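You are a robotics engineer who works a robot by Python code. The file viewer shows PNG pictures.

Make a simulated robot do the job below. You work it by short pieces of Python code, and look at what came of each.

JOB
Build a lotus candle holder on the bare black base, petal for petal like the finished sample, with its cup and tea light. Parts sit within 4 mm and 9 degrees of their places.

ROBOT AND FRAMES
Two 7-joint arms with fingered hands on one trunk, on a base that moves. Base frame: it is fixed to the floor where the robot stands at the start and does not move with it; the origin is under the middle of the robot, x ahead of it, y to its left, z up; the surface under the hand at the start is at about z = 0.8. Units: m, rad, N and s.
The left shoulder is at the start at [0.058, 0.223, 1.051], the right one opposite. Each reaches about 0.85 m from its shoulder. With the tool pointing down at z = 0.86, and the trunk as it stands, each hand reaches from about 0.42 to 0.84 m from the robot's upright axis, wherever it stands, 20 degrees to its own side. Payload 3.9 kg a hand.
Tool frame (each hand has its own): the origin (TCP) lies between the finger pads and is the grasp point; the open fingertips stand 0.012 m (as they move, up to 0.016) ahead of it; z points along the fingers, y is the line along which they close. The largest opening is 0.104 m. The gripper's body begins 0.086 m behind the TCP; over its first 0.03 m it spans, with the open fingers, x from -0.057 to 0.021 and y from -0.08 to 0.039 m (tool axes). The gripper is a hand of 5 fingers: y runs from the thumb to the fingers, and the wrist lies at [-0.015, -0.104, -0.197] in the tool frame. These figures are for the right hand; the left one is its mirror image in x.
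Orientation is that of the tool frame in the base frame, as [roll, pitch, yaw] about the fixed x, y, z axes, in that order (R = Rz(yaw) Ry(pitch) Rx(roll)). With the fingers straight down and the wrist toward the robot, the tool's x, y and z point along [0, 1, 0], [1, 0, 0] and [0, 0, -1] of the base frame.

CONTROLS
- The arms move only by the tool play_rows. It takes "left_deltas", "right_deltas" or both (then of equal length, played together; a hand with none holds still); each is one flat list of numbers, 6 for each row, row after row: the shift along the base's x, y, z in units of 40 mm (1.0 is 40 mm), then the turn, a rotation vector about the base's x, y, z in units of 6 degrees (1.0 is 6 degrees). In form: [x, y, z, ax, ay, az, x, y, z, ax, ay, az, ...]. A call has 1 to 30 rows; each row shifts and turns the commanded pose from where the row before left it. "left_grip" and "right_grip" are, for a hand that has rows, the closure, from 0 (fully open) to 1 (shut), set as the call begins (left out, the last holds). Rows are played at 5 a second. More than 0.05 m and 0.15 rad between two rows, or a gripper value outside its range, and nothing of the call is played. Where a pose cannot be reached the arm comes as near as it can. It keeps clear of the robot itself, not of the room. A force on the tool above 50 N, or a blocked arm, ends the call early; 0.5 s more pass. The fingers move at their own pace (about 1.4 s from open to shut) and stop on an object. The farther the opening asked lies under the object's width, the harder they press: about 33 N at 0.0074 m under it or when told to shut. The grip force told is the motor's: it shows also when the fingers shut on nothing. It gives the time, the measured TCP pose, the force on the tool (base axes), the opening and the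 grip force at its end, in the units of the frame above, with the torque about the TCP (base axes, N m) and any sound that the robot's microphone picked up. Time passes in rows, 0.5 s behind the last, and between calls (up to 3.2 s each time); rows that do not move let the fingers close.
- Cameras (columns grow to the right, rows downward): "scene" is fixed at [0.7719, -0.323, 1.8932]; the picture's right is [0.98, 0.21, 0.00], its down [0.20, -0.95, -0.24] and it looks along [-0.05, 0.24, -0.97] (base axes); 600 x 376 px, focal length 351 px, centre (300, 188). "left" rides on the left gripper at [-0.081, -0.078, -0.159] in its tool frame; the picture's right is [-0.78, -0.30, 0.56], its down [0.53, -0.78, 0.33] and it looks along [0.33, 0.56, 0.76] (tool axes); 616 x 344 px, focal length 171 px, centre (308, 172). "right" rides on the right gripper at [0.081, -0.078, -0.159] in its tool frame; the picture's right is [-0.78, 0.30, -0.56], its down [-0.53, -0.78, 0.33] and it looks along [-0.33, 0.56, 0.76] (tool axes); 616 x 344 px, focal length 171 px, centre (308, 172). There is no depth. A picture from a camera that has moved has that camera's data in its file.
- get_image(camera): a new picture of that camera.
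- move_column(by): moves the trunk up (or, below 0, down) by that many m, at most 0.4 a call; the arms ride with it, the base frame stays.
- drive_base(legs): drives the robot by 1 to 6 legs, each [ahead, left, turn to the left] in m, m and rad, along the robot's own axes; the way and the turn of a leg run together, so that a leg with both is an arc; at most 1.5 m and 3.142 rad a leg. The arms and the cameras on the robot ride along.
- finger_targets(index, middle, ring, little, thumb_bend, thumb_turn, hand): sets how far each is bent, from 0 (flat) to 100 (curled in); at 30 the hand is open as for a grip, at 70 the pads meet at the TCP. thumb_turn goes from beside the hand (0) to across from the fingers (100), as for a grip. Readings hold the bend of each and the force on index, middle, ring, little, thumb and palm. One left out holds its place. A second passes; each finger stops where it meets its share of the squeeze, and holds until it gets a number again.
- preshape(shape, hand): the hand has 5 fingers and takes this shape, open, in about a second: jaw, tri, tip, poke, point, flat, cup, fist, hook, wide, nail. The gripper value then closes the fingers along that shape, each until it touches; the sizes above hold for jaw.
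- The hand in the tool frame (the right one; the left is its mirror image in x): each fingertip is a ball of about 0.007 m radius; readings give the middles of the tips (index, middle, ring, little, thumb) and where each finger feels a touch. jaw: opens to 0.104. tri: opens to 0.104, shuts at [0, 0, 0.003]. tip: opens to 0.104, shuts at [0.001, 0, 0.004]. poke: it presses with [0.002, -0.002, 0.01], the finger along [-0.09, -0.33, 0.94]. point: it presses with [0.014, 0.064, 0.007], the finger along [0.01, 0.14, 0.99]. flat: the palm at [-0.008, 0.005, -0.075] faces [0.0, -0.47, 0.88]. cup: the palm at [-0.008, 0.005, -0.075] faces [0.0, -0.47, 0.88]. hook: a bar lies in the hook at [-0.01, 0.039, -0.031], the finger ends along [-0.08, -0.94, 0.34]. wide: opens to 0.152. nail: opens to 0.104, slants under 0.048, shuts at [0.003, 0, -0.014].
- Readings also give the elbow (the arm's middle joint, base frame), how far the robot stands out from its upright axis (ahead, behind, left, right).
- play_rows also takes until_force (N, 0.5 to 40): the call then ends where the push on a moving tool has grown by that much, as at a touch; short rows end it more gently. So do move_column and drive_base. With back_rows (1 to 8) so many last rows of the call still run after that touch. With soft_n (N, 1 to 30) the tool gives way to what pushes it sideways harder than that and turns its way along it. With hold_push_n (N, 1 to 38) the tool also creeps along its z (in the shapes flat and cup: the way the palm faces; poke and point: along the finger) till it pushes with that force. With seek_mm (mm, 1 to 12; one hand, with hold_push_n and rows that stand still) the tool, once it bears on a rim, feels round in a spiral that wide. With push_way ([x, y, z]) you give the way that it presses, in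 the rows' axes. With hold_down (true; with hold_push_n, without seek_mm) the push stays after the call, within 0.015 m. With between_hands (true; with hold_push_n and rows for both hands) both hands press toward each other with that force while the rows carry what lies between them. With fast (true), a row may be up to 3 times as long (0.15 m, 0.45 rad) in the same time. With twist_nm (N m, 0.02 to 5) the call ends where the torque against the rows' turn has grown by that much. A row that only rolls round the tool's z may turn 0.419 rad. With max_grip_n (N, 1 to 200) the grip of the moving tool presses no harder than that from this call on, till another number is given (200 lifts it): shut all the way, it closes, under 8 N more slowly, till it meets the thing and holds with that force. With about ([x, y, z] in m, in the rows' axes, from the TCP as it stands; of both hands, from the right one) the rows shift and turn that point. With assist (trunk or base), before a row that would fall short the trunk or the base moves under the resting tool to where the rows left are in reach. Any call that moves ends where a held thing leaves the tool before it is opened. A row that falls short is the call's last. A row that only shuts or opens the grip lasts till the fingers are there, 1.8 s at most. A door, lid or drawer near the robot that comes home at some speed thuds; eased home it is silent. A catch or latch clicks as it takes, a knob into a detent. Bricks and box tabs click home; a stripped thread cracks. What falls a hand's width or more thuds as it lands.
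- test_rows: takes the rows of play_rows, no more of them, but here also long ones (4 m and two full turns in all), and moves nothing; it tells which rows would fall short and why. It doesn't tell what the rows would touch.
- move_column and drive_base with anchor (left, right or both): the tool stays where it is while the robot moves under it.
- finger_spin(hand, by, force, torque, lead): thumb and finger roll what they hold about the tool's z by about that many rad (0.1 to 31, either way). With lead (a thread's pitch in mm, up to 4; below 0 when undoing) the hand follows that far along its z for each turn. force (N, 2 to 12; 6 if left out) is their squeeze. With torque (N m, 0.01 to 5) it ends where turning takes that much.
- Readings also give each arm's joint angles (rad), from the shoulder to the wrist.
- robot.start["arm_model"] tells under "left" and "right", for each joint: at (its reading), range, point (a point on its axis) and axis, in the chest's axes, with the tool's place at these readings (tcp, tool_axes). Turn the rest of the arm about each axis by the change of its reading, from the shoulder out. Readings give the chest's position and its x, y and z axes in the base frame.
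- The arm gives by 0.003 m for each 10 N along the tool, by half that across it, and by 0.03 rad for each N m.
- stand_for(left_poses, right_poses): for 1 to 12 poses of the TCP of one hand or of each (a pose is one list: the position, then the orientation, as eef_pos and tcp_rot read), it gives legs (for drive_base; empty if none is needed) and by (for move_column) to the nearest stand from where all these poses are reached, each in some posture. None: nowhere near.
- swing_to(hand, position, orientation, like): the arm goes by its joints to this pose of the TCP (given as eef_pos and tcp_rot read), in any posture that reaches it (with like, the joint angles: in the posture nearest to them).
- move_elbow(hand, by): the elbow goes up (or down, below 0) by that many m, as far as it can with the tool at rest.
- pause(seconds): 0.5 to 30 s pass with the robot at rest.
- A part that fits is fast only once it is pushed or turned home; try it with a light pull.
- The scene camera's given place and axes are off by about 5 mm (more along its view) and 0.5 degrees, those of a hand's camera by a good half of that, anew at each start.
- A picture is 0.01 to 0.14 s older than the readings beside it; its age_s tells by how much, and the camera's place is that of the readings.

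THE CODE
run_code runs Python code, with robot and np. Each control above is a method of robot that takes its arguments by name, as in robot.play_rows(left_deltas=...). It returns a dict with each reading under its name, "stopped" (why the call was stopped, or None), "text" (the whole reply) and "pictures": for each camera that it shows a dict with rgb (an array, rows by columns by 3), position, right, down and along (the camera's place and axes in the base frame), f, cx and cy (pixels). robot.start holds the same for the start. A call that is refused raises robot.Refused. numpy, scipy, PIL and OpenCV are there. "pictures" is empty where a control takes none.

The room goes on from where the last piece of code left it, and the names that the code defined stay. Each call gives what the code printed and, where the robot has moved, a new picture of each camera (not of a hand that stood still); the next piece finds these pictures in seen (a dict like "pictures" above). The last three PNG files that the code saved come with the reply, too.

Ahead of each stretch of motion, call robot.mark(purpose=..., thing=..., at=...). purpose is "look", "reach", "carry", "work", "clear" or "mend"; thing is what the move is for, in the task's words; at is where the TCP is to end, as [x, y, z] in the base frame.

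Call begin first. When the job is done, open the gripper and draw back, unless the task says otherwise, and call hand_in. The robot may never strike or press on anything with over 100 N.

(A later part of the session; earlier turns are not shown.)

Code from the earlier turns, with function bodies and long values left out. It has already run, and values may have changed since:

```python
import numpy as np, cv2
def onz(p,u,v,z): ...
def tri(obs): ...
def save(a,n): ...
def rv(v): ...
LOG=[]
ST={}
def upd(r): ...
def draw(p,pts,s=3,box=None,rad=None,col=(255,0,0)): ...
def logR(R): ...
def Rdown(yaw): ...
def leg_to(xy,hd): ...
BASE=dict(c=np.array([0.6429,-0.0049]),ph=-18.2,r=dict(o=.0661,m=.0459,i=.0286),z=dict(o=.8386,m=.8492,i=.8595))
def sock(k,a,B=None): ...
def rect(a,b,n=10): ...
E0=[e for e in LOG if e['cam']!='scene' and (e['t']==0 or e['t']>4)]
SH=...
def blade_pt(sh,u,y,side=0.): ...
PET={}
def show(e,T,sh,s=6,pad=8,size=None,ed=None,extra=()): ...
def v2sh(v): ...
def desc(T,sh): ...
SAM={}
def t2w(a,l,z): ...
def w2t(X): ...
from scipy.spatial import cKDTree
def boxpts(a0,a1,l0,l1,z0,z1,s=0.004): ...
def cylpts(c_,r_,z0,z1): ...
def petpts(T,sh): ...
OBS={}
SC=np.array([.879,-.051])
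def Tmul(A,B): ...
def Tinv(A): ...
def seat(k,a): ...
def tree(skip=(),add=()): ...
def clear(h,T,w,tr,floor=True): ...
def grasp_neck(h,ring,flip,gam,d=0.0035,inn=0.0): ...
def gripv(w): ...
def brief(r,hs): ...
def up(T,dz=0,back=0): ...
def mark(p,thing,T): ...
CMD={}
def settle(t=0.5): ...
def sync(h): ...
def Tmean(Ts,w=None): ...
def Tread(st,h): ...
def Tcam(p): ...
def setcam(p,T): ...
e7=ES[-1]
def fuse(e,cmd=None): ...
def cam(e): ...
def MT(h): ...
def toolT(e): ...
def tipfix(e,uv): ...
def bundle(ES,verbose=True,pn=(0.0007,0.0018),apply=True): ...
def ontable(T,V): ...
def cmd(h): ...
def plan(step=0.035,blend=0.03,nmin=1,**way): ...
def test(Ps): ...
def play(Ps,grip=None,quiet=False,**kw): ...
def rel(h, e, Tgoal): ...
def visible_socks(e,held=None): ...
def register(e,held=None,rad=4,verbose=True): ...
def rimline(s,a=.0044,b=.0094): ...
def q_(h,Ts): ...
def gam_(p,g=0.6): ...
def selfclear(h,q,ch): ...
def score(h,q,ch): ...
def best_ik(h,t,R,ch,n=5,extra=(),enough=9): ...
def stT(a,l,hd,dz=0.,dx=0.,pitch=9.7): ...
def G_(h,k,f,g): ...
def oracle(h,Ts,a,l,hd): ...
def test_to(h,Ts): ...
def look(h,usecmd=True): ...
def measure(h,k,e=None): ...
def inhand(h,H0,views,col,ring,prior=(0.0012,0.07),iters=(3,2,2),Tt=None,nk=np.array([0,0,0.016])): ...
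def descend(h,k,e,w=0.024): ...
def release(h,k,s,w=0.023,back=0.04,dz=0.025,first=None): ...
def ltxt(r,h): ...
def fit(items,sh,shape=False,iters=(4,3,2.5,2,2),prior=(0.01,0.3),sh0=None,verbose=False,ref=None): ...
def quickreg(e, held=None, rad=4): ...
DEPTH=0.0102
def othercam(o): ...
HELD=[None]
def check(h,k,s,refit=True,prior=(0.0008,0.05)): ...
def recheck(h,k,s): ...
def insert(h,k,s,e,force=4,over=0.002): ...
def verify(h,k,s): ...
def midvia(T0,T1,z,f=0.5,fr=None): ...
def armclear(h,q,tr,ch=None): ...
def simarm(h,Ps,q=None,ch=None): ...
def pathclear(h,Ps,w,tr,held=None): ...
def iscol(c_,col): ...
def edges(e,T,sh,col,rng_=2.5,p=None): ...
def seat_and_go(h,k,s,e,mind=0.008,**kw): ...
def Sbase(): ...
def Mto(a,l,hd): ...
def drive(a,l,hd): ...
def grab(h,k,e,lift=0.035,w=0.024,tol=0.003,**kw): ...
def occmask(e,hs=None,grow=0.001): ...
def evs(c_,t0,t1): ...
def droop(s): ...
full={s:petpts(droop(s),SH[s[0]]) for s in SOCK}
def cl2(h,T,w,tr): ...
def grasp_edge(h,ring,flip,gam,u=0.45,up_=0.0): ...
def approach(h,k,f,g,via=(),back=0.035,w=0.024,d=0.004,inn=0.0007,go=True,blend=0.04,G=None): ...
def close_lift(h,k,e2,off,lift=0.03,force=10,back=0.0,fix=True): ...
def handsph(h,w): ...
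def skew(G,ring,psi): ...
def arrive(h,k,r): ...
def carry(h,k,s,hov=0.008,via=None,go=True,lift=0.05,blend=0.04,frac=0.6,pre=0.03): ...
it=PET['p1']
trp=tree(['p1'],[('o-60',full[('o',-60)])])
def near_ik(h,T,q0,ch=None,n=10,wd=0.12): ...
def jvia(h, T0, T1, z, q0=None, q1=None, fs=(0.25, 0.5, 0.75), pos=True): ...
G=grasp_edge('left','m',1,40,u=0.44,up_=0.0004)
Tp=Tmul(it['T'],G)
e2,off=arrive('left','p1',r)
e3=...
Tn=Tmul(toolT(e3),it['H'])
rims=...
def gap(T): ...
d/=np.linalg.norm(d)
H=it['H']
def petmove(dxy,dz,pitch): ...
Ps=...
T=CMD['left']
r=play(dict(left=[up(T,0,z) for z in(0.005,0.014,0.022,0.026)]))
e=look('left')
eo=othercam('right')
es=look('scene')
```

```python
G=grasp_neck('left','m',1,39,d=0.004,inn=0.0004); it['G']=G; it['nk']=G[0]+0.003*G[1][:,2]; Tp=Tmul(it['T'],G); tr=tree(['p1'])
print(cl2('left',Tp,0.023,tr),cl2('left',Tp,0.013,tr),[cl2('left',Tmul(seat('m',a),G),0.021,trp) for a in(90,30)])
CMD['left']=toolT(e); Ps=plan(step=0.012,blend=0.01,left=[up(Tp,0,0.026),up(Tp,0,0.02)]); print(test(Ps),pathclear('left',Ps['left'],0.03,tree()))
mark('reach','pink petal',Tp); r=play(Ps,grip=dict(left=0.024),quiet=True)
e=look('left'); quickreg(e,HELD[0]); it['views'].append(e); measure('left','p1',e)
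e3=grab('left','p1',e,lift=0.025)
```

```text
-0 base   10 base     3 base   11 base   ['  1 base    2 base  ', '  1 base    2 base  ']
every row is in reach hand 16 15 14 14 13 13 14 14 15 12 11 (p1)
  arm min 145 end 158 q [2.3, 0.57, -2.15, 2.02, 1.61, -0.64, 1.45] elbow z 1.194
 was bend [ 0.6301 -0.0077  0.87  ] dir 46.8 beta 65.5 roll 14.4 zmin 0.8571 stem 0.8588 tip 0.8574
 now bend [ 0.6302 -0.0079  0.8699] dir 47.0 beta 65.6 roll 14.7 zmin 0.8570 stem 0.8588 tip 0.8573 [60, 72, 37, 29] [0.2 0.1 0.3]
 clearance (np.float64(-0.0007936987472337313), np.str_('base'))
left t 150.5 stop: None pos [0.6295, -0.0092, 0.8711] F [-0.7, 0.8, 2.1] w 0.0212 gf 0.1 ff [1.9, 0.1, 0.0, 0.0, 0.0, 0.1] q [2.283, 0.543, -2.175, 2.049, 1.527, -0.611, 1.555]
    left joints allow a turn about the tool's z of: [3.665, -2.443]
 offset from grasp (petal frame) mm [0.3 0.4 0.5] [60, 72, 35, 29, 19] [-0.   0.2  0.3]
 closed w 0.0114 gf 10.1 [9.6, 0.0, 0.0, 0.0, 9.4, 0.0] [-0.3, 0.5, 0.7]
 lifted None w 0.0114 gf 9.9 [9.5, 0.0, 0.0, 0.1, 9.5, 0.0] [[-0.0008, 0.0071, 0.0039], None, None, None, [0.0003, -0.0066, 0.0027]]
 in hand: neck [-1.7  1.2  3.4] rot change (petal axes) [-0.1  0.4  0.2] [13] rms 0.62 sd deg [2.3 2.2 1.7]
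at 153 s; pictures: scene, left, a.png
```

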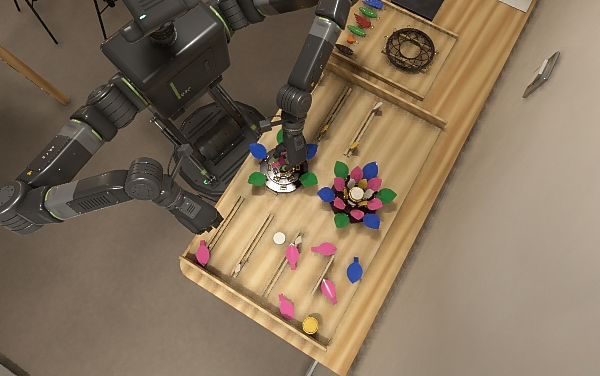

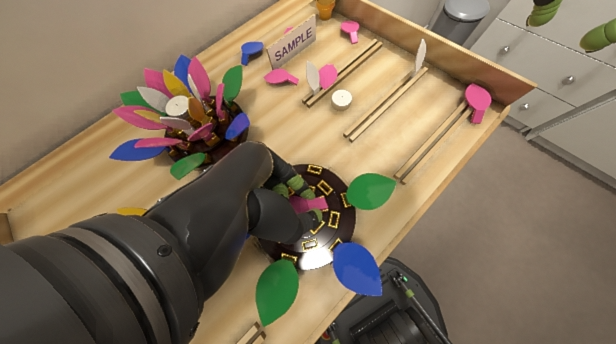

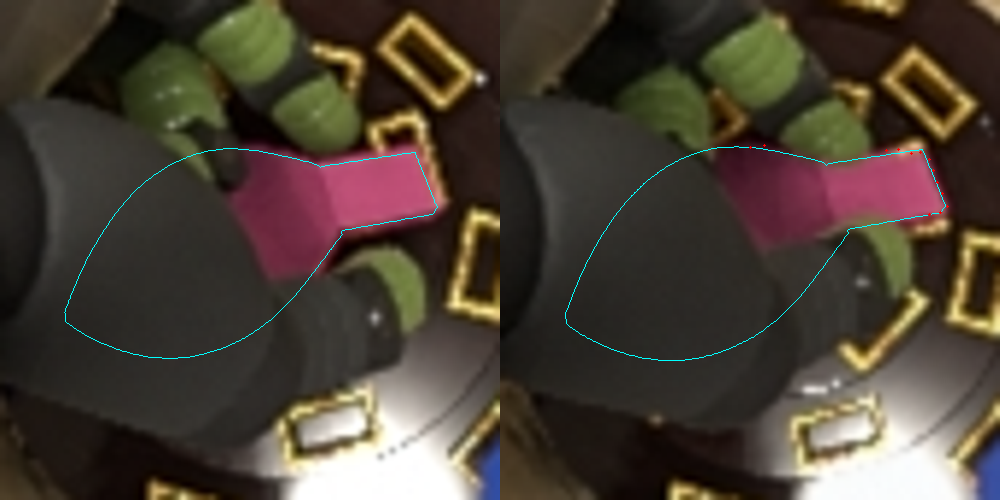

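```python
def inhand(h,H0,views,col,ring,prior=(0.0012,0.07),iters=(3,2,2),Tt=None,nk=np.array([0,0,0.016])):
    vs=[(e,toolT(e) if e['cam']==h else Tt) for e in views]; n0=H0[0]+H0[1]@nk
    tc=ST.get(h+'_touch'); mid=None
    if ring!='i' and tc and tc[0] and tc[4] and 0.0115<tc[0][1]-tc[4][1]<0.0152 and sum(ST[h+'_finger forces'][1:4])<0.5: mid=(np.array(tc[0])+tc[4])/2
    def con(T,V):
        out=np.r_[(T[0]+T[1]@nk-n0)/prior[0],logR(T[1]@H0[1].T)/prior[1]]*1.5
        if mid is not None: m=T[1].T@(mid-T[0]); out=np.r_[out,m[0]/0.0006,m[1]/0.0004]
        return out
    it=dict(T=H0,col=col,hand=h,views=vs,con=con); fit([it],SH[ring],iters=iters,prior=(0.05,1.)); H=it['T']
    print(' in hand: neck',np.round((H[0]+H[1]@nk)*1000,1),'rot change (petal axes)',np.round(np.degrees(logR(H0[1].T@H[1])),1),it['n'],'rms %.2f'%it['rms'],'sd deg',np.round(np.degrees(it['sd'][3:]),1),'' if mid is None else 'touch in petal %s'%np.round(H[1].T@(mid-H[0])*1000,1)); return H
_upd=upd
def upd(r):
    for h in('left','right'):
        if h+'_eef_pos' in r: ST.pop(h+'_touch',None)
    return _upd(r)
it['H']=inhand('left',Tinv(it['G']),[e3],'pink','m',nk=it['nk'])
Th=up(Tmul(seat('m',90),Tinv(it['H'])),DEPTH+0.008); via=[midvia(CMD['left'],Th,0.925,0.4,0.55)]
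carry('left','p1',('m',90),via=via,go=False)
Th=up(Tmul(seat('m',30),Tinv(it['H'])),DEPTH+0.008); via2=[midvia(CMD['left'],Th,0.925,0.4,0.55)]
carry('left','p1',('m',30),via=via2,go=False)
```

```text
in hand: neck [-1.4  0.6  3.3] rot change (petal axes) [-0.1  1.1 -1.3] [13] rms 0.74 sd deg [2.1 2.2 1.6] touch in petal [ 0.4  0.4 17.4]
14 every row is in reach
hand 26 31 36 41 45 50 51 49 46 43 41 34 18 13 (base)
  petal 27 29 32 36 41 45 46 43 38 34 31 24 11 9
  arm min 117 end 117 q [2.47, -0.24, -2.32, 1.76, 1.8, -1.47, 1.64] elbow z 1.249 | seated   1 base    2 base  
15 every row is in reach
hand 26 30 34 39 44 48 51 52 49 46 43 41 35 18 13 (base)
  petal 27 29 32 36 40 44 47 46 42 38 34 31 25 11 9
  arm min 117 end 117 q [2.48, 0.13, -2.32, 2.19, 0.87, -1.05, 1.33] elbow z 1.259 | seated   1 base    2 base
at 153 s; pictures: scene
```

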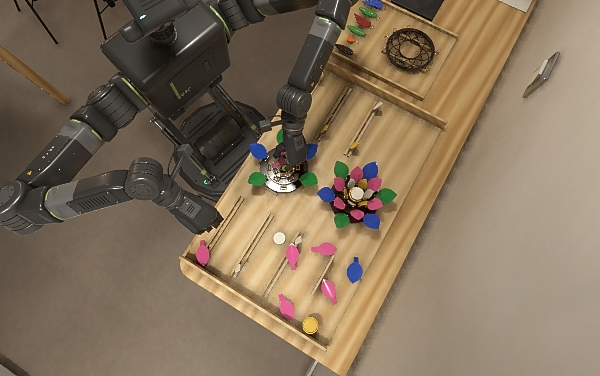

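```python
e=carry('left','p1',('m',90),via=via)
```

```text
14 every row is in reach
hand 26 31 36 41 45 50 51 49 46 43 41 34 18 13 (base)
  petal 27 29 32 36 41 45 46 43 38 34 31 24 11 9
  arm min 117 end 117 q [2.47, -0.24, -2.32, 1.76, 1.8, -1.47, 1.64] elbow z 1.249 | seated   1 base    2 base  
left t 156.2 stop: None pos [0.6546, 0.0374, 0.8764] F [0.1, 0.4, -0.5] w 0.0114 gf 10.2 ff [9.3, 0.0, 0.0, 0.0, 9.4, 0.1] q [2.182, -0.044, -2.039, 1.766, 1.513, -1.847, 1.681]
    left joints allow a turn about the tool's z of: [2.967, -0.698]
   err mm [-0.4 -1.5 -0.6] deg [ 0.14 -0.05  0.03]
rms 0.64 base [ 0.6419 -0.0032] -18.05 [0.066  0.0456 0.0285] [0.8389 0.8488 0.8589] sd [0.0002 0.0003 0.0004]
 mounts [-0.0818 -0.0768 -0.1589] [ 0.0826 -0.0793 -0.1591]
 tool corr mm [(-0.0, -0.2, 0.1), (0.1, -0.1, 0.2), (1.1, 0.6, 0.1), (1.0, 0.5, 0.5), (-0.3, 0.1, 0.2), (0.2, 0.4, -0.0)]
 socks 8 [0.1 0.2 0.3 0.5 0.3 0.4 0.2 0.2]
 in hand: neck [-1.2  0.3  3.5] rot change (petal axes) [ 1.4 -1.2 -0.5] [0, 0, 13] rms 0.41 sd deg [1.8 1.5 1.3] touch in petal [ 0.5  0.3 17.6]
 stem end in socket frame [0.6 0.8 8.2] [ 1.4 -1.3 -0.5]
at 156 s; pictures: scene, left, a.png
```

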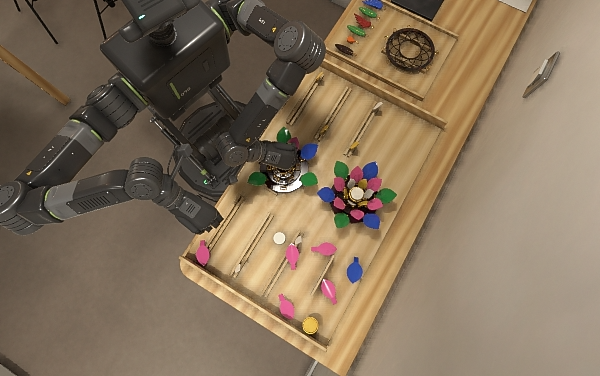

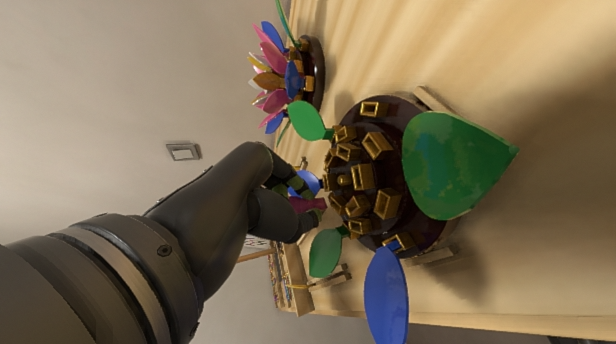

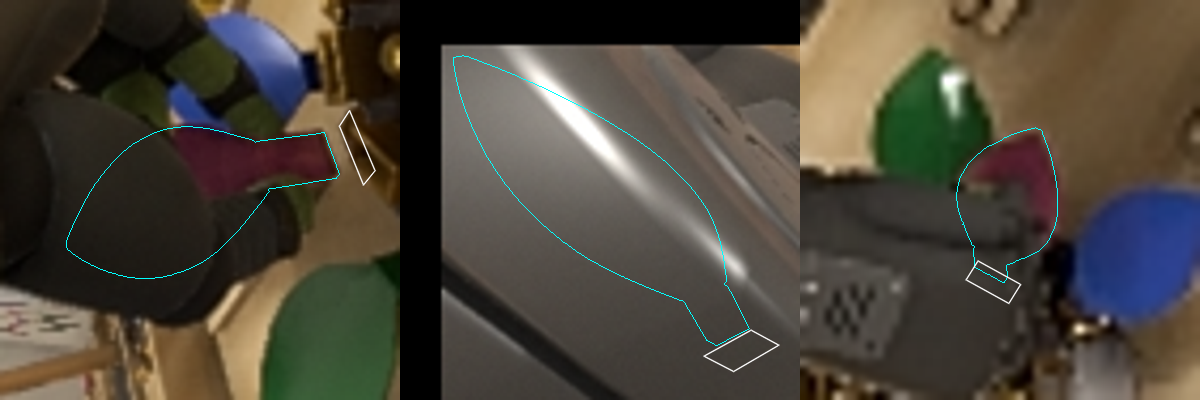

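```python
def iscol(c_,col):
    r,g,b=c_[...,0],c_[...,1],c_[...,2]
    if col=='green': return (g>r*1.28+3)&(g>b*1.15)&(b>r*0.62)
    if col=='blue': return (b>r*1.4+8)&(b>g*1.2)
    if col=='pink': return (r>g*1.35+6)&(b>g*1.0)&(r>45)
    if col=='yellow': return (r>b*2.9+10)&(g>b*2.0)&(r>70)&(r>g*1.05)
    if col=='white': return (b>r*0.76)&(r>90)
def camclear(h,T,tr):
    X=T[0]+T[1]@np.array([.085 if h=='right' else -.085,-.085,-.169]); d,j=tr[0].query(X); return round((d-0.024)*1000),str(tr[1][j])
print(camclear('left',Tmul(seat('m',90),Tinv(it['H'])),tree(['p1'])))
e=seat_and_go('left','p1',('m',90),e)
```

```text
(40, 'g3')
  None of 12 [-0.3, 1.6, 2.4] w 0.0104 gf 10.1 [8.9, 0.1, 0.1, 0.0, 9.5, 0.0] []
 in hand: neck [-1.3 -0.2  3.5] rot change (petal axes) [ 0.4 -3.4 -0.1] [4, 0, 9] rms 0.35 sd deg [2.8 2.  1.8] touch in petal [ 0.1  0.2 17.4]
 stem end in socket frame [  0.2   0.3 -11.9] [ 0.4 -3.6 -0.2]
 tips over rim [[-0.4, -10.6, 4.5], [-1.1, 12.2, 5.3]]
left t 162.2 stop: None pos [0.6476, 0.0126, 0.9122] F [-0.7, -0.4, -0.3] w 0.024 gf 0.0 ff [0.0, 0.0, 0.1, 0.1, 0.1, 0.0] q [2.121, -0.04, -1.861, 1.684, 1.436, -2.025, 1.621]
    left joints allow a turn about the tool's z of: [2.967, -0.524]
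 placed p1 ('m', 90) [-3.7 -0.4 -9.3] [-0.9  6.9 -1.2] [35, 0, 16]
at 162 s; pictures: scene, left, a.png, b.png
```

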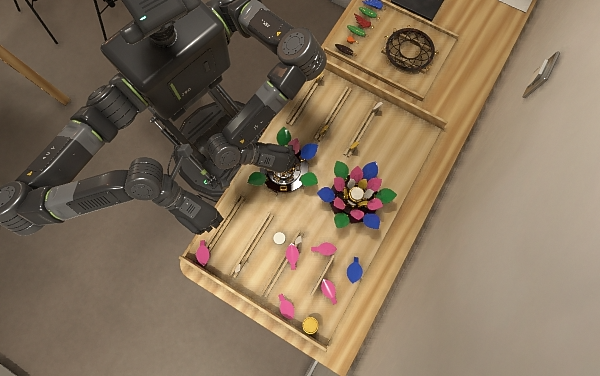

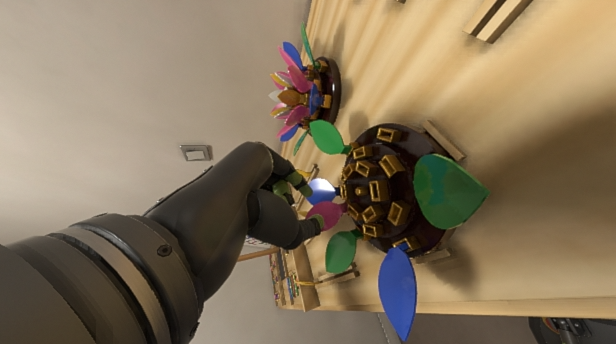

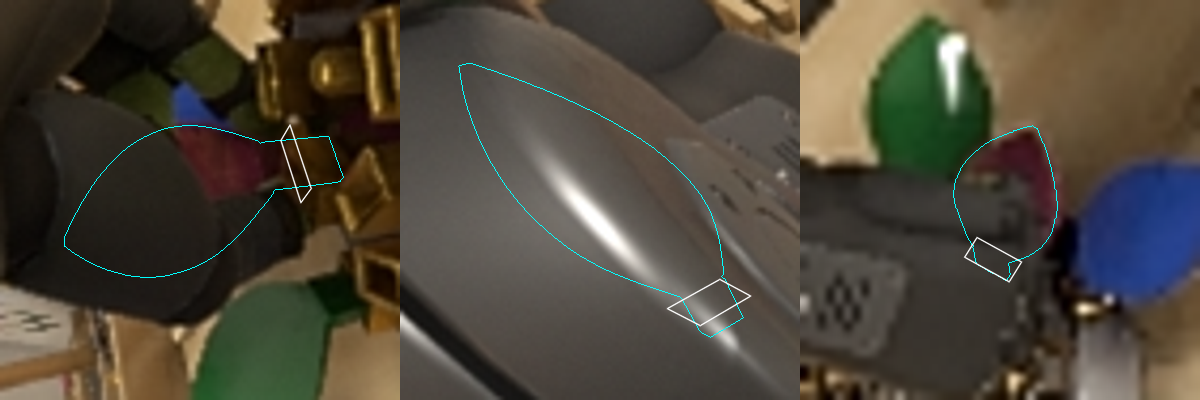

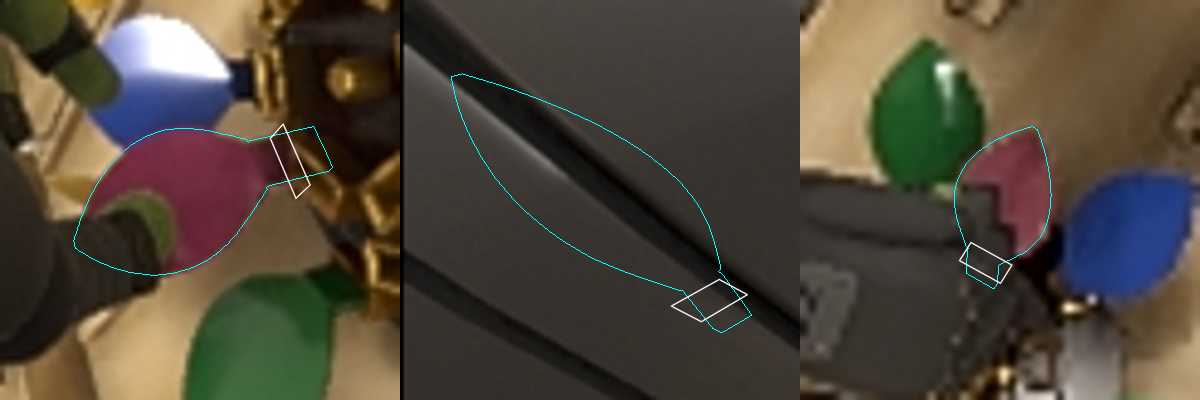

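```python
PET['p1']['T']=droop(('m',90))
e_lo=[x_ for x_ in LOG if x_['cam']=='left' and 'T' in x_ and x_['t'] in (137.3,146.6)][:2]; print(len(e_lo))
for k in('p2','p3','p4','p5','p6'):
    PET[k]['views']=PET[k]['views']+e_lo; fit([PET[k]],SH['m'],iters=(2,2)); print(k,desc(PET[k]['T'],SH['m']),PET[k]['n'])
GR=dict(b3=(1,38),p4=(1,43),p5=(0,30),p6=(1,42),p2=(1,38),p3=(0,28))
jobsR={k:Tmul(PET[k]['T'],G_('right',k,*v)) for k,v in GR.items()}
jobsR['o-60']=Tmul(seat('o',-60),G_('right','b3',1,38))
for a,k in((30,'p4'),(-30,'p6'),(-90,'p2'),(150,'p5'),(-150,'p3')): jobsR['m%d'%a]=Tmul(seat('m',a),G_('right',k,*GR[k]))
jobsR['cup']=(t2w(.303,-.362,0.832),Rdown(-18))
print(' '*18,' '.join('%6s'%k for k in jobsR)); last={}
for a in(-0.43,-0.46):
  for hd in(10,20,30):
    for l in(-0.02,-0.08,-0.14):
        ch=stT(a,l,hd); row=[]
        for k,T in jobsR.items():
            m,q=best_ik('right',*T,ch,6,[last[k]] if k in last else [],0.5); row.append(m)
            if q is not None: last[k]=q
        print('%5.2f %5.2f %4d   '%(a,l,hd),' '.join('%6.2f'%m for m in row))
```

```text
2
p2 bend [ 0.4547 -0.2944  0.8261] dir -69.2 beta 57.1 roll 0.7 zmin 0.8136 stem 0.8136 tip 0.8217 [57, 69, 0, 41, 0, 50, 20, 61, 53, 65, 66]
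p3 bend [ 0.7343 -0.2855  0.8248] dir 106.8 beta 54.8 roll -3.0 zmin 0.8114 stem 0.8114 tip 0.8228 [63, 47, 62, 61, 55, 60, 56, 62, 32, 41, 40]
p4 bend [ 0.7995 -0.2276  0.8222] dir 13.1 beta 64.0 roll -1.1 zmin 0.8108 stem 0.8117 tip 0.8108 [61, 27, 67, 35, 71, 48, 44, 38, 0, 58, 63]
p5 bend [ 0.8699 -0.355   0.8244] dir 126.5 beta 63.2 roll -0.5 zmin 0.8137 stem 0.8137 tip 0.8137 [62, 0, 1, 15, 43, 3, 6, 6, 3, 0, 1]
p6 bend [ 0.7295 -0.3954  0.823 ] dir -51.0 beta 63.9 roll -0.1 zmin 0.8117 stem 0.8126 tip 0.8117 [70, 0, 0, 16, 0, 55, 58, 0, 31, 34, 27]
                       b3     p4     p5     p6     p2     p3   o-60    m30   m-30   m-90   m150  m-150    cup
-0.43 -0.02   10      0.70  -1.00   0.80   0.52   0.29   0.52   0.27   0.36   0.17   0.27   0.45   0.51   0.86
-0.43 -0.08   10      0.65  -1.00   1.04   0.70   0.14   0.43   0.44   0.44   0.32   0.22   0.53   0.55   1.02
-0.43 -0.14   10      0.54  -1.00   1.02   0.61  -1.00   0.50   0.35   0.56   0.45   0.14   0.65   0.52   0.93
-0.43 -0.02   20      0.86  -1.00   1.06   0.59   0.23   0.39   0.14   0.22  -1.00   0.26   0.30   0.61   1.03
-0.43 -0.08   20      0.85  -1.00   0.99   0.69   0.10   0.39   0.28   0.29   0.18   0.26   0.38   0.61   0.95
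-0.43 -0.14   20      0.86  -1.00   0.86   0.55  -1.00   0.43   0.32   0.41   0.35   0.23   0.49   0.62   0.88
-0.43 -0.02   30      0.96   0.09   0.94   0.61   0.20   0.30  -1.00   0.09  -1.00   0.22   0.17   0.59   0.98
-0.43 -0.08   30      0.89   0.10   0.89   0.72   0.06   0.27   0.17   0.16  -1.00   0.24   0.24   0.56   1.00
-0.43 -0.14   30      0.84   0.18   0.87   0.56  -1.00   0.30   0.28   0.26   0.22   0.23   0.34   0.55   0.92
-0.46 -0.02   10      0.35  -1.00   0.73  -1.00   0.37   0.64   0.36   0.47   0.25   0.28   0.56   0.56   0.77
-0.46 -0.08   10      0.26  -1.00   0.69   0.44   0.23   0.65   0.42   0.55   0.39   0.26   0.64   0.59   0.87
-0.46 -0.14   10     -1.00  -1.00   0.66   0.55   0.12   0.70   0.39   0.55   0.49   0.18   0.71   0.56   0.86
-0.46 -0.02   20      0.65  -1.00   0.79   0.46   0.33   0.51   0.21   0.32   0.11   0.24   0.41   0.62   0.96
-0.46 -0.08   20      0.69  -1.00   0.71   0.62   0.17   0.51   0.29   0.39   0.25   0.26   0.48   0.67   0.91
-0.46 -0.14   20      0.64  -1.00   0.63   0.60  -1.00   0.54   0.32   0.50   0.42   0.26   0.59   0.69   0.85
-0.46 -0.02   30      0.71  -1.00   1.07   0.53   0.12   0.40   0.07   0.19  -1.00   0.22   0.27   0.64   1.07
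-0.46 -0.08   30      0.69  -1.00   0.96   0.67   0.12   0.38   0.21   0.25   0.11   0.25   0.34   0.62   0.99
-0.46 -0.14   30      0.71  -1.00   0.78   0.61  -1.00   0.40   0.26   0.35   0.28   0.25   0.44   0.60   0.90
at 162 s; pictures: none, as the robot has not moved
```

```python
# sign corners from the pictures
pl=cam(E0[3]); pr=cam(e7)
print('sign top left',w2t(tri([(pl,300+822/4.5,305/4.5),(pr,259.5,32.5)])[0]),'top right',w2t(tri([(pl,300+1238/4.5,27/4.5),(pr,327,62)])[0]))
save(np.hstack([draw(pr,[t2w(.266,-.155,.862),t2w(.266,-.29,.862),t2w(.266,-.155,.81)],8,(230,10,340,100)),draw(pl,[t2w(.266,-.155,.862),t2w(.266,-.29,.862),t2w(.266,-.155,.81)],6,(455,0,590,120))]),'a.png')
for key,it_ in SAM.items(): B=dict(BASE,c=SC+[0.0002,0.0008],ph=11.15); t,R=sock(*key,B); it_['T']=(t-[0,0,0.01],R)
OBS['sample']=np.vstack([petpts(it_['T'],SH[it_['ring']]) for it_ in SAM.values()]+[cylpts(SC,.045,.86,.92),cylpts(SC,.077,.812,.825)])
tr=tree(['p4']); trp=tree(['p4'])
for g in(36,40,44):
    G=G_('left','p4',1,g); T=Tmul(PET['p4']['T'],G); print(g,cl2('left',T,0.022,tr),camclear('left',T,tr),'| place',cl2('left',Tmul(seat('m',30),G),0.021,trp),[(s,round(best_ik('left',*T,stT(*s),8)[0],2),round(best_ik('left',*Tmul(seat('m',30),G),stT(*s),8)[0],2)) for s in((-0.435,0.0,-14),(-0.435,-0.04,-10),(-0.435,-0.08,-5))])
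tr=tree(['b3'],[('m30',full[('m',30)])])
for g in(32,38): T=Tmul(seat('o',-60),G_('right','b3',1,g)); print('b3',g,cl2('right',T,0.021,tr),camclear('right',T,tr),clear('right',T,0.021,(cKDTree(np.vstack([full[('m',30)],full[('m',90)]])),np.array(['m']*2000)),False))
```

```text
sign top left [ 0.27   -0.1604  0.8567] top right [ 0.2663 -0.2854  0.8631]
36  26 sign   -8 sign   (92, 'sample') | place   1 base    2 base   [((-0.435, 0.0, -14), np.float64(0.36), np.float64(0.1)), ((-0.435, -0.04, -10), np.float64(0.31), np.float64(0.09)), ((-0.435, -0.08, -5), np.float64(-0.01), np.float64(0.11))]
40  27 sign   -8 sign   (98, 'sample') | place   1 base    1 base   [((-0.435, 0.0, -14), np.float64(0.48), np.float64(0.08)), ((-0.435, -0.04, -10), np.float64(0.45), np.float64(0.07)), ((-0.435, -0.08, -5), np.float64(0.32), np.float64(0.08))]
44  27 sign   -7 sign   (104, 'sample') | place   1 base    1 base   [((-0.435, 0.0, -14), np.float64(0.5), np.float64(-0.55)), ((-0.435, -0.04, -10), np.float64(0.55), -1), ((-0.435, -0.08, -5), np.float64(0.46), np.float64(0.06))]
b3 32   1 base    4 base   (52, 'b1') (np.float64(0.021054840348671493), np.str_('m'))
b3 38   1 base    3 base   (42, 'b1') (np.float64(0.017665546839306632), np.str_('m'))
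at 162 s; pictures: a.png
```

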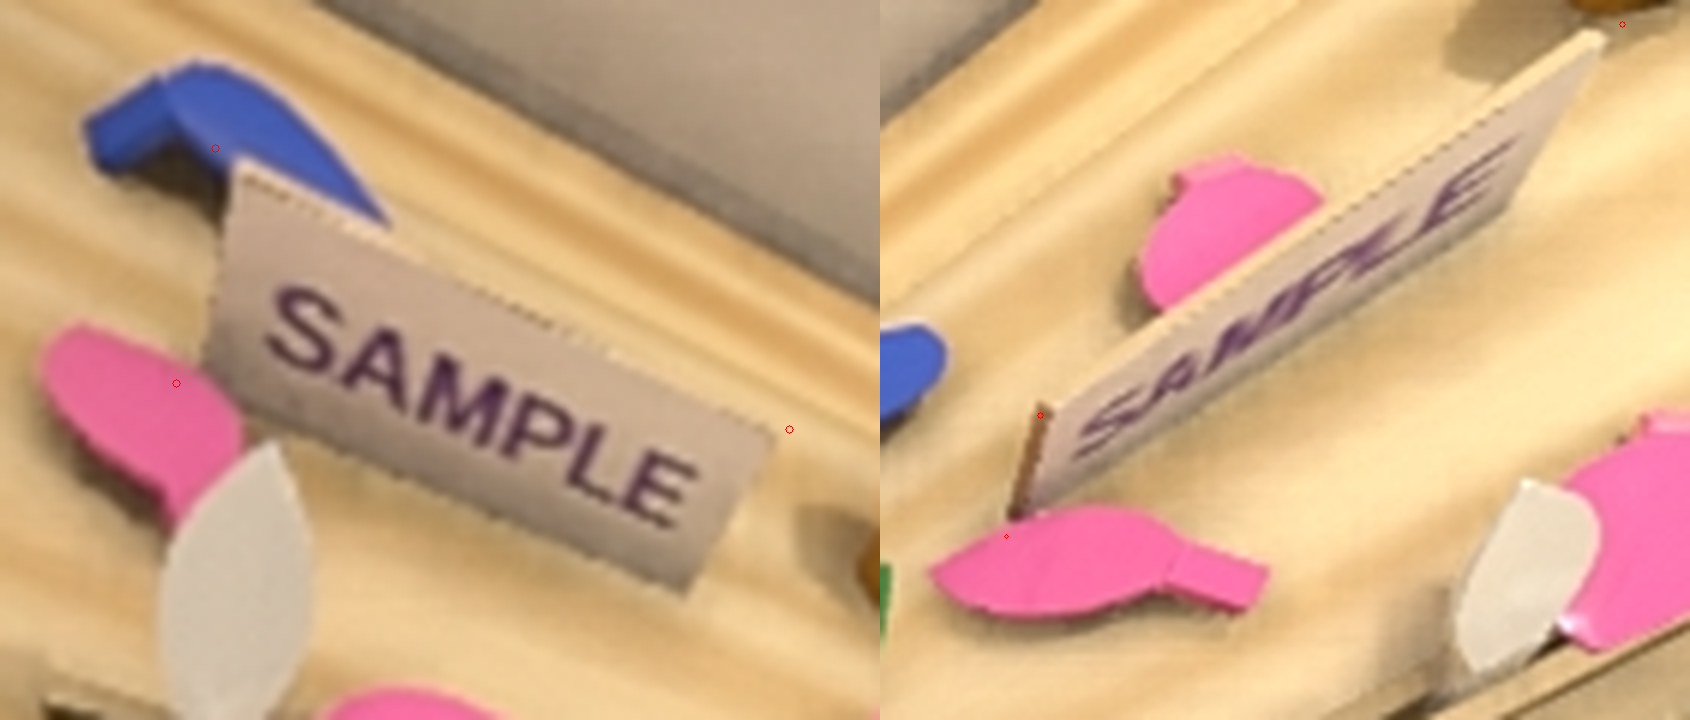

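```python
OBS['sign']=boxpts(.2655,.2705,-.285,-.160,.812,.860,0.003)
tr=tree(['p4']); trp=tree(['p4'],[('o-60',full[('o',-60)])])
for g in(30,33,36,39,42):
    G=G_('right','p4',0,g); T=Tmul(PET['p4']['T'],G); print(g,cl2('right',T,0.021,tr),cl2('right',up(T,0,0.02),0.021,tr),camclear('right',T,tr),'| place',cl2('right',Tmul(seat('m',30),G),0.021,trp),[(round(best_ik('right',*T,stT(*s),8)[0],2),round(best_ik('right',*Tmul(seat('m',30),G),stT(*s),8)[0],2)) for s in((-0.44,-0.07,10),(-0.44,-0.07,18))])
for k,f,gs in(('p5',0,(26,29,32)),('p6',1,(38,41,44)),('p2',1,(34,38)),('p3',0,(24,28,32))):
    tr=tree([k]); print(k,[(g,cl2('right',Tmul(PET[k]['T'],G_('right',k,f,g)),0.022,tr)) for g in gs])
```

```text
30  27 sign   -5 sign    18 sign   -2 sign   (2, 'sample') | place   1 base    5 base   [(-1, np.float64(0.32)), (np.float64(0.12), np.float64(0.33))]
33  27 sign   -3 sign    19 sign    0 sign   (9, 'sample') | place   1 base    5 base   [(-1, np.float64(0.33)), (np.float64(0.14), np.float64(0.32))]
36  28 sign   -1 sign    20 sign    3 sign   (8, 'sample') | place   1 base    1 base   [(np.float64(0.11), np.float64(0.3)), (np.float64(0.11), np.float64(0.28))]
39  28 sign    2 sign    21 sign    5 sign   (9, 'sample') | place   1 base   -2 base   [(np.float64(0.16), np.float64(0.29)), (np.float64(0.17), np.float64(0.32))]
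42  28 sign    4 sign    22 sign    8 sign   (12, 'sample') | place   1 base   -6 base   [(np.float64(0.17), np.float64(0.32)), (np.float64(0.13), np.float64(0.33))]
p5 [(26, ' 35 sign   -1 sign  '), (29, ' 35 sign    2 sign  '), (32, ' 35 sign    4 sign  ')]
p6 [(38, ' 21 walls   2 cup   '), (41, ' 22 walls   5 cup   '), (44, ' 22 walls   8 cup   ')]
p2 [(34, ' -5 racks   7 walls '), (38, ' -5 racks  10 racks ')]
p3 [(24, ' -6 racks   2 racks '), (28, ' -6 racks   2 racks '), (32, ' -6 racks   3 racks ')]
at 162 s; pictures: none, as the robot has not moved
```

```python
tr=tree(['p4'])
for g in(36,39,42):
    G=G_('right','p4',1,g); T=Tmul(PET['p4']['T'],G); print(g,cl2('right',T,0.022,tr),'| place',cl2('right',Tmul(seat('m',30),G),0.021,trp))
    for s in((-0.43,-0.14,28),(-0.43,-0.18,28),(-0.43,-0.16,35),(-0.43,-0.2,35),(-0.43,-0.22,28)):
        ch=stT(*s); m,q=best_ik('right',*T,ch,10); print('   ',s,round(m,2),None if q is None else np.round(q,2),[round(best_ik('right',*jobsR[k],ch,6)[0],2) for k in('m30','m-30','o-60','m150','p6','p3','b3')])
p_=cam(evs('left',42,43)[0]); print([np.round(w2t(onz(p_,u,v,0.0))[:2],2) for u,v in((305,110),(325,104),(395,86),(448,68))])
```

```text
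36  30 sign    8 sign   | place   1 base    2 base  
    (-0.43, -0.14, 28) -1 None [np.float64(0.29), np.float64(0.24), np.float64(0.2), np.float64(0.37), np.float64(0.58), np.float64(0.32), np.float64(0.93)]
    (-0.43, -0.18, 28) -1 None [np.float64(0.38), np.float64(0.14), np.float64(0.26), np.float64(0.46), np.float64(0.8), np.float64(0.36), np.float64(0.99)]
    (-0.43, -0.16, 35) 0.08 [ 1.71  0.59 -2.    0.36 -0.59  1.93  1.61] [np.float64(0.23), np.float64(0.21), np.float64(0.23), np.float64(0.14), np.float64(0.64), np.float64(0.25), np.float64(1.03)]
    (-0.43, -0.2, 35) -1 None [np.float64(0.33), np.float64(0.34), np.float64(0.34), np.float64(0.36), np.float64(0.58), np.float64(0.29), np.float64(0.91)]
    (-0.43, -0.22, 28) -1 None [np.float64(0.48), np.float64(0.31), np.float64(0.35), np.float64(0.51), np.float64(0.82), np.float64(0.41), np.float64(0.83)]
39  30 sign    7 sign   | place   1 base    2 base  
    (-0.43, -0.14, 28) -1 None [np.float64(0.29), np.float64(0.24), np.float64(0.29), np.float64(0.2), np.float64(0.7), np.float64(0.32), np.float64(0.46)]
    (-0.43, -0.18, 28) -1 None [np.float64(0.38), np.float64(0.37), np.float64(0.31), np.float64(0.46), np.float64(0.71), np.float64(0.31), np.float64(0.95)]
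    (-0.43, -0.16, 35) 0.15 [ 1.7   0.69 -1.78  0.54 -0.77  1.85  1.68] [np.float64(0.23), np.float64(0.21), np.float64(0.17), np.float64(0.31), np.float64(0.58), np.float64(0.25), np.float64(0.51)]
    (-0.43, -0.2, 35) 0.12 [ 1.67  0.55 -1.7   0.38  2.32 -1.89 -1.46] [np.float64(0.31), np.float64(0.23), np.float64(0.35), np.float64(0.4), np.float64(0.59), np.float64(0.29), np.float64(0.88)]
    (-0.43, -0.22, 28) -1 None [np.float64(0.48), np.float64(0.47), np.float64(0.29), np.float64(0.56), np.float64(0.71), np.float64(0.41), np.float64(0.93)]
42  30 sign    8 sign   | place   1 base    1 base  
    (-0.43, -0.14, 28) 0.07 [ 1.64  0.48 -1.49  0.33 -1.05  1.94  1.59] [np.float64(0.29), np.float64(0.14), np.float64(0.25), np.float64(0.37), np.float64(0.73), np.float64(0.32), np.float64(0.93)]
    (-0.43, -0.18, 28) -1 None [np.float64(0.38), np.float64(0.22), np.float64(0.23), np.float64(0.46), np.float64(0.51), np.float64(0.36), np.float64(1.01)]
    (-0.43, -0.16, 35) 0.23 [ 1.73  0.75 -1.79  0.66 -0.76  1.78  1.69] [np.float64(0.23), np.float64(0.21), np.float64(0.34), np.float64(0.31), np.float64(0.59), np.float64(0.25), np.float64(1.03)]
    (-0.43, -0.2, 35) 0.27 [ 1.78  0.62 -2.05  0.55 -0.54  1.74  1.65] [np.float64(0.33), np.float64(-1.33), np.float64(0.32), np.float64(0.4), np.float64(0.57), np.float64(0.29), np.float64(0.73)]
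    (-0.43, -0.22, 28) -1 None [np.float64(0.48), np.float64(0.4), np.float64(0.35), np.float64(0.41), np.float64(0.8), np.float64(0.41), np.float64(0.52)]
[array([-0.35, -1.43]), array([-0.57, -1.44]), array([-1.35, -1.41]), array([-2.03, -1.46])]
at 162 s; pictures: none, as the robot has not moved
```

```python
stand=(-0.435,-0.18,36); M=Mto(*stand)
Tp=Tmul(PET['b3']['T'],G_('right','b3',1,37)); Tpre=Tmul(Tinv(M),up(Tp,0.11,0.035))
Sb=Sbase(); restL=Tmul(Sb,(np.array([0.50,0.22,1.0]),Rdown(-5)))
TL=CMD['left']; viaL=[up(TL,0.04)]+jvia('left',up(TL,0.04),restL,1.0,fs=(0.35,0.7))
Ps=plan(blend=0.05,left=viaL+[restL],right=[Tpre]); tx=test(Ps); print(len(Ps['left']),tx); tr=tree()
for h in Ps: print(pathclear(h,Ps[h],0.024,tr))
for f in np.linspace(0,1,6):
    a0,l0=w2t(Sb[0])[:2]; Mi=Mto(a0+(stand[0]-a0)*f,l0+(stand[1]-l0)*f,-14+50*f); print([(round(clear(h,Tmul(Mi,Ps[h][-1]),0.024,tr)[0],3),np.round(w2t(Tmul(Mi,Ps[h][-1])[0]),2).tolist()) for h in Ps])
print(leg_to(t2w(*stand[:2],0)[:2],stand[2]-18.03))
```

```text
goal q [2.18, 1.01, -1.61, 1.99, 1.41, -1.38, 0.93] score 0.52
11 every row is in reach
hand 47 62 68 74 84 94 106 114 112 113 114 (p1)
  arm min 160 end 193 q [2.17, 1.01, -1.6, 2.0, 1.41, -1.38, 0.93] elbow z 1.128
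hand 154 136 116 102 96 100 108 114 119 125 127 (w3)
  arm min 253 end 253 q [2.17, 0.95, -1.9, 1.19, -1.56, 1.07, -2.56] elbow z 1.127
[(np.float64(0.114), [0.1, 0.19, 1.0]), (np.float64(0.127), [0.09, -0.48, 0.97])]
[(np.float64(0.12), [0.08, 0.22, 1.0]), (np.float64(0.111), [0.18, -0.43, 0.97])]
[(np.float64(0.134), [0.04, 0.26, 1.0]), (np.float64(0.109), [0.25, -0.37, 0.97])]
[(np.float64(0.125), [-0.02, 0.28, 1.0]), (np.float64(0.101), [0.3, -0.3, 0.97])]
[(np.float64(0.116), [-0.08, 0.29, 1.0]), (np.float64(0.108), [0.33, -0.22, 0.97])]
[(np.float64(0.145), [-0.16, 0.29, 1.0]), (np.float64(0.111), [0.34, -0.14, 0.97])]
[-0.05181389510349728, -0.2773564421454632, 0.872635666583381]
at 162 s; pictures: scene
```

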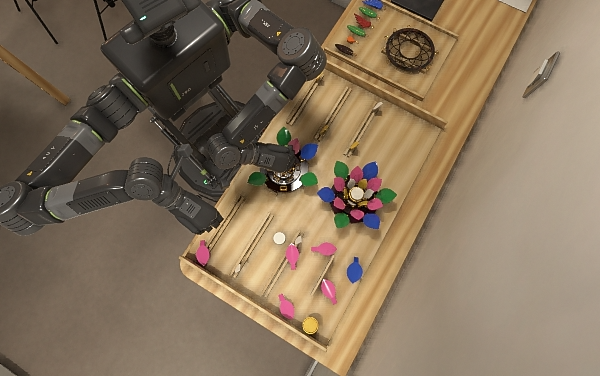

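```python
mark('reach','blue petal',Tp); r=play(Ps,grip=dict(right=0.024))
HELD[0]=None; eL=look('left'); register(eL,verbose=False); es=look('scene')
def audit(views,ks=None):
    for k,it_ in PET.items():
        if it_.get('placed') and (ks is None or k in ks):
            x_=dict(T=droop(it_['placed']),col=it_['col'],views=views); fit([x_],SH[it_['ring']],iters=(3,2),prior=(0.003,0.08)); E_=Tmul(Tinv(sock(*it_['placed'])),x_['T'])
            print(' ',k,it_['placed'],'stem end',np.round(E_[0]*1000,1),'tilt',np.round(np.degrees(logR(E_[1])),1),x_['n']); it_['Tm']=x_['T']
r=drive(*stand)
eL2=look('left'); register(eL2); es2=look('scene'); audit([eL,eL2,es,es2]+PET['p1']['views'][:1])
e=approach('right','b3',1,37)
```

```text
left t 164.9 stop: None pos [0.7959, 0.1413, 0.999] F [0.4, 0.3, 0.2] w 0.024 gf 0.0 ff [0.0, 0.0, 0.0, 0.0, 0.1, 0.0] q [2.302, 1.005, -1.785, 2.004, 1.44, -1.292, 0.944]
right t 164.9 stop: None pos [0.5748, -0.4838, 0.9702] F [0.1, -0.7, 0.1] w 0.0217 gf 0.1 ff [0.0, 0.0, 0.0, 0.1, 0.0, 0.0] q [2.14, 0.976, -1.871, 1.216, -1.569, 1.07, -2.56]
    left joints allow a turn about the tool's z of: [3.316, -2.618] | right joints allow a turn about the tool's z of: [1.571, -0.175]
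   err mm [-0.2  0.2 -1. ] deg [ 0.16 -0.08 -0.32]
   err mm [-4.4  0.4 -0.5] deg [ 0.21 -0.24  0.24]
drive: None t 167.7 [-0.44  -0.186  0.   ] 36.5
rms 0.63 base [ 0.6419 -0.0033] -18.02 [0.066  0.0456 0.0285] [0.839  0.8489 0.8589] sd [0.0002 0.0003 0.0004]
 mounts [-0.0819 -0.0767 -0.1588] [ 0.0825 -0.0792 -0.159 ]
 tool corr mm [(0.9, 0.5, 0.5), (-0.3, 0.0, 0.2), (0.1, 0.4, 0.0), (-0.4, -0.1, -0.6), (0.3, -0.1, 0.3), (0.8, 0.8, -0.2)]
 socks 2 [0.1 0. ]
  b1 ('o', 180) stem end [ -0.1   1.8 -10.1] tilt [ 2.1  3.2 -0.9] [14, 0, 39, 45, 57]
  b2 ('o', 60) stem end [ -0.   -0.5 -10.1] tilt [-0.2  2.1  0.7] [53, 50, 40, 40, 9]
  g1 ('o', 120) stem end [  0.1   1.1 -10. ] tilt [ 0.5  2.7 -0.3] [51, 46, 36, 35, 48]
  g2 ('o', 0) stem end [-0.4 -0.9 -9.7] tilt [-1.2  3.4  0.2] [53, 24, 36, 34, 54]
  g3 ('o', -120) stem end [-0.6  0.1 -9.3] tilt [-0.3  3.4 -0.7] [18, 0, 42, 42, 44]
  p1 ('m', 90) stem end [ -0.3  -1.6 -10.9] tilt [-2.   3.5 -1.4] [39, 36, 33, 33, 37]
6 every row is in reach
hand 102 83 63 46 30 24 (b3)
  arm min 148 end 148 q [1.96, 1.0, -1.93, 1.26, -1.65, 0.84, -2.47] elbow z 1.091  at grasp  41 sign   33 sign  
right t 169.7 stop: None pos [0.9202, -0.2442, 0.8611] F [-0.6, 0.6, 0.7] w 0.0217 gf 0.1 ff [0.0, 0.1, 0.0, 0.0, 0.0, 0.0] q [1.943, 1.011, -1.899, 1.265, -1.662, 0.855, -2.48]
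    right joints allow a turn about the tool's z of: [1.571, -0.175]
   err mm [-0.   0.9 -0.4] deg [0.43 0.12 0.4 ]
 socks 0 []
 was bend [ 0.9195 -0.243   0.8262] dir -88.1 beta 45.3 roll -1.0 zmin 0.8099 stem 0.8099 tip 0.8108
 now bend [ 0.9196 -0.2427  0.8268] dir -88.2 beta 45.7 roll -0.1 zmin 0.8107 stem 0.8107 tip 0.8111 [61, 33, 41, 55, 64, 35] [0.4 0.3 0.8]
at 170 s; pictures: scene, right, left, a.png
```

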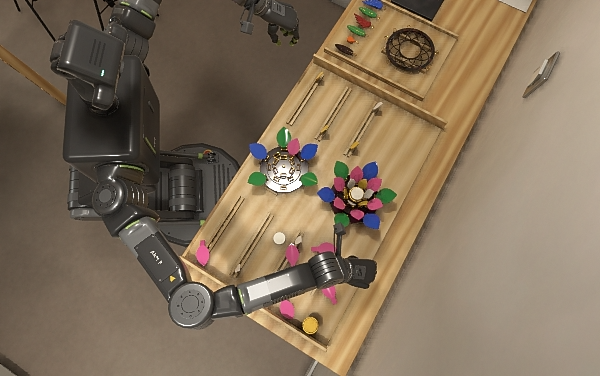

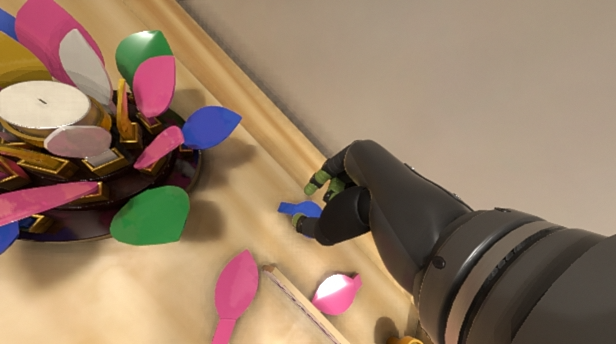

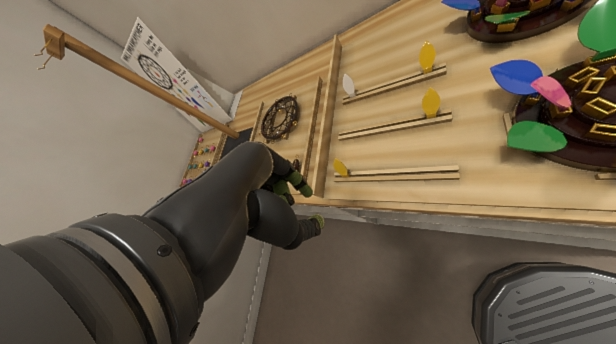

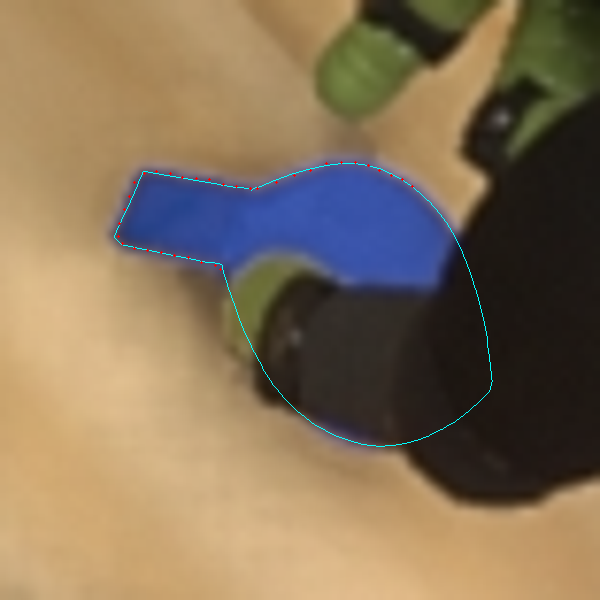

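```python
for k in('b1','b2','g1','g2','g3','p1'): PET[k]['T']=PET[k]['Tm']
e_b3=e
e3=grab('right','b3',e,w=0.0217)
if e3:
    Th=up(Tmul(seat('o',-60),Tinv(PET['b3']['H'])),DEPTH+0.008); T=CMD['right']
    via=[up(T,0.07)]+jvia('right',up(T,0.07),up(Th,0.04),0.98,fs=(0.33,0.66))
    carry('right','b3',('o',-60),via=via,go=False)
```

```text
clearance (np.float64(0.01927536486351966), 'floor')
right t 171.8 stop: None pos [0.9198, -0.2388, 0.8287] F [-0.4, 0.4, -0.5] w 0.0217 gf 0.0 ff [0.0, 0.0, 0.0, 0.0, 0.0, 0.0] q [1.902, 1.004, -1.953, 1.281, -1.703, 0.761, -2.407]
    right joints allow a turn about the tool's z of: [1.571, -0.175]
 offset from grasp (petal frame) mm [-0.3 -0.1  0.7] [61, 36, 40, 55, 64, 35, 25] [-0.2  0.2  0.1]
 closed w 0.009 gf 9.5 [9.5, 0.1, 0.0, 0.0, 9.4, 0.0] [-0.2, -0.2, -0.6]
 lifted None w 0.0091 gf 9.6 [9.2, 0.1, 0.1, 0.0, 9.2, 0.0] [[0.0016, 0.0061, 0.0045], None, None, None, [0.0002, -0.008, 0.003]]
 in hand: neck [ 0.8 -0.8  3.3] rot change (petal axes) [-1.2 -0.3 -0.5] [17] rms 0.47 sd deg [1.9 2.2 1.2] touch in petal [-0.6 -0.1 17.1]
 goal q [2.38, 0.32, -2.19, 2.11, -1.82, 1.61, -1.59] score 0.37
16 every row is in reach
hand 50 61 75 83 81 81 84 78 78 83 74 65 54 37 21 16 (base)
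  petal 53 64 76 80 71 72 78 73 78 82 72 61 53 29 15 9
  arm min 107 end 107 q [2.17, 0.37, -2.11, 2.11, -1.98, 1.74, -1.56] elbow z 1.177 | seated   0 base    3 base
at 174 s; pictures: scene, right, a.png
```

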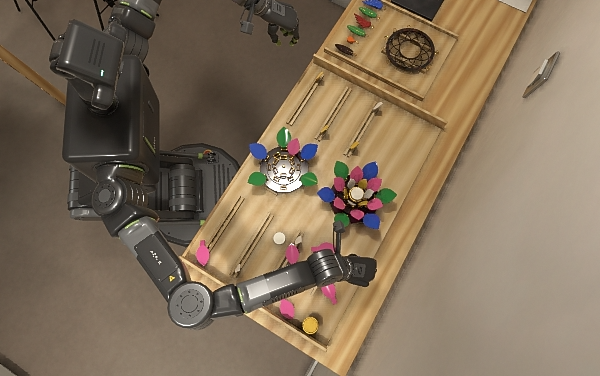

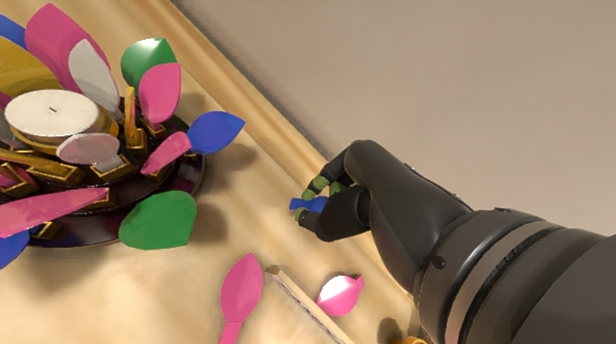

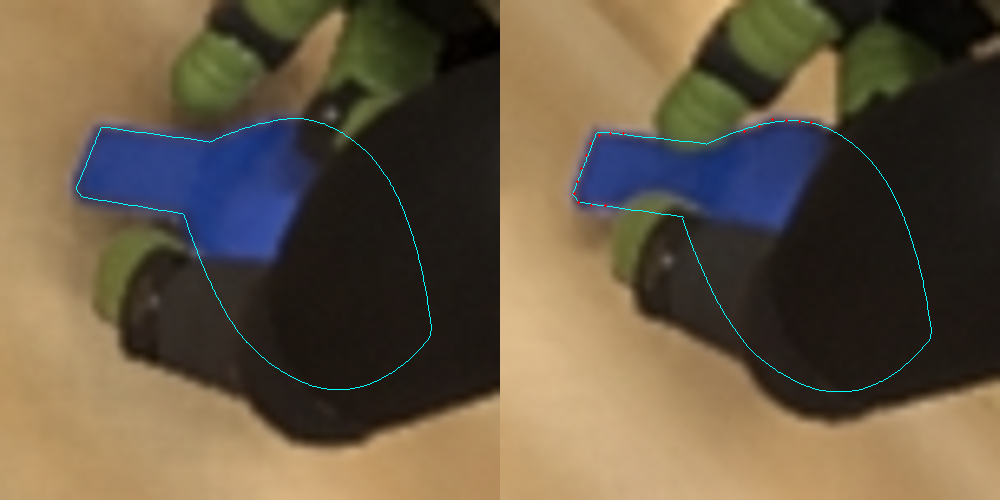

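```python
e=carry('right','b3',('o',-60),via=via)
```

```text
16 every row is in reach
hand 50 61 75 83 81 81 84 78 78 83 74 65 54 37 21 16 (base)
  petal 53 64 76 80 71 72 78 73 78 82 72 61 53 29 15 9
  arm min 107 end 107 q [2.17, 0.37, -2.11, 2.11, -1.98, 1.74, -1.56] elbow z 1.177 | seated   0 base    3 base  
right t 178.9 stop: None pos [0.657, -0.0664, 0.8672] F [-0.8, 0.4, -1.2] w 0.0087 gf 10.1 ff [10.1, 0.1, 0.0, 0.1, 10.1, 0.0] q [2.18, 0.372, -2.112, 2.119, -1.976, 1.731, -1.562]
    right joints allow a turn about the tool's z of: [2.094, -1.047]
   err mm [ 1.1 -0.7 -0.4] deg [-0.    0.06  0.08]
rms 0.63 base [ 0.6418 -0.0033] -18.02 [0.066  0.0456 0.0285] [0.839  0.8489 0.8589] sd [0.0002 0.0003 0.0004]
 mounts [-0.082  -0.0767 -0.1588] [ 0.0823 -0.0791 -0.159 ]
 tool corr mm [(-0.4, 0.0, 0.2), (0.1, 0.4, 0.0), (-0.5, -0.1, -0.6), (0.3, -0.1, 0.3), (0.8, 0.8, -0.3), (0.6, -0.4, -0.2)]
 socks 8 [0.6 0.1 0.2 0.3 0.1 0.2 0.3 0.6]
 in hand: neck [ 1.1 -0.7  3.1] rot change (petal axes) [-1.   2.2  1. ] [0, 0, 22] rms 0.43 sd deg [1.9 1.4 1.1] touch in petal [-0.8  0.  16.9]
 stem end in socket frame [0.3 0.4 7.4] [-1.1  2.3  1. ]
at 179 s; pictures: scene, right, a.png
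```

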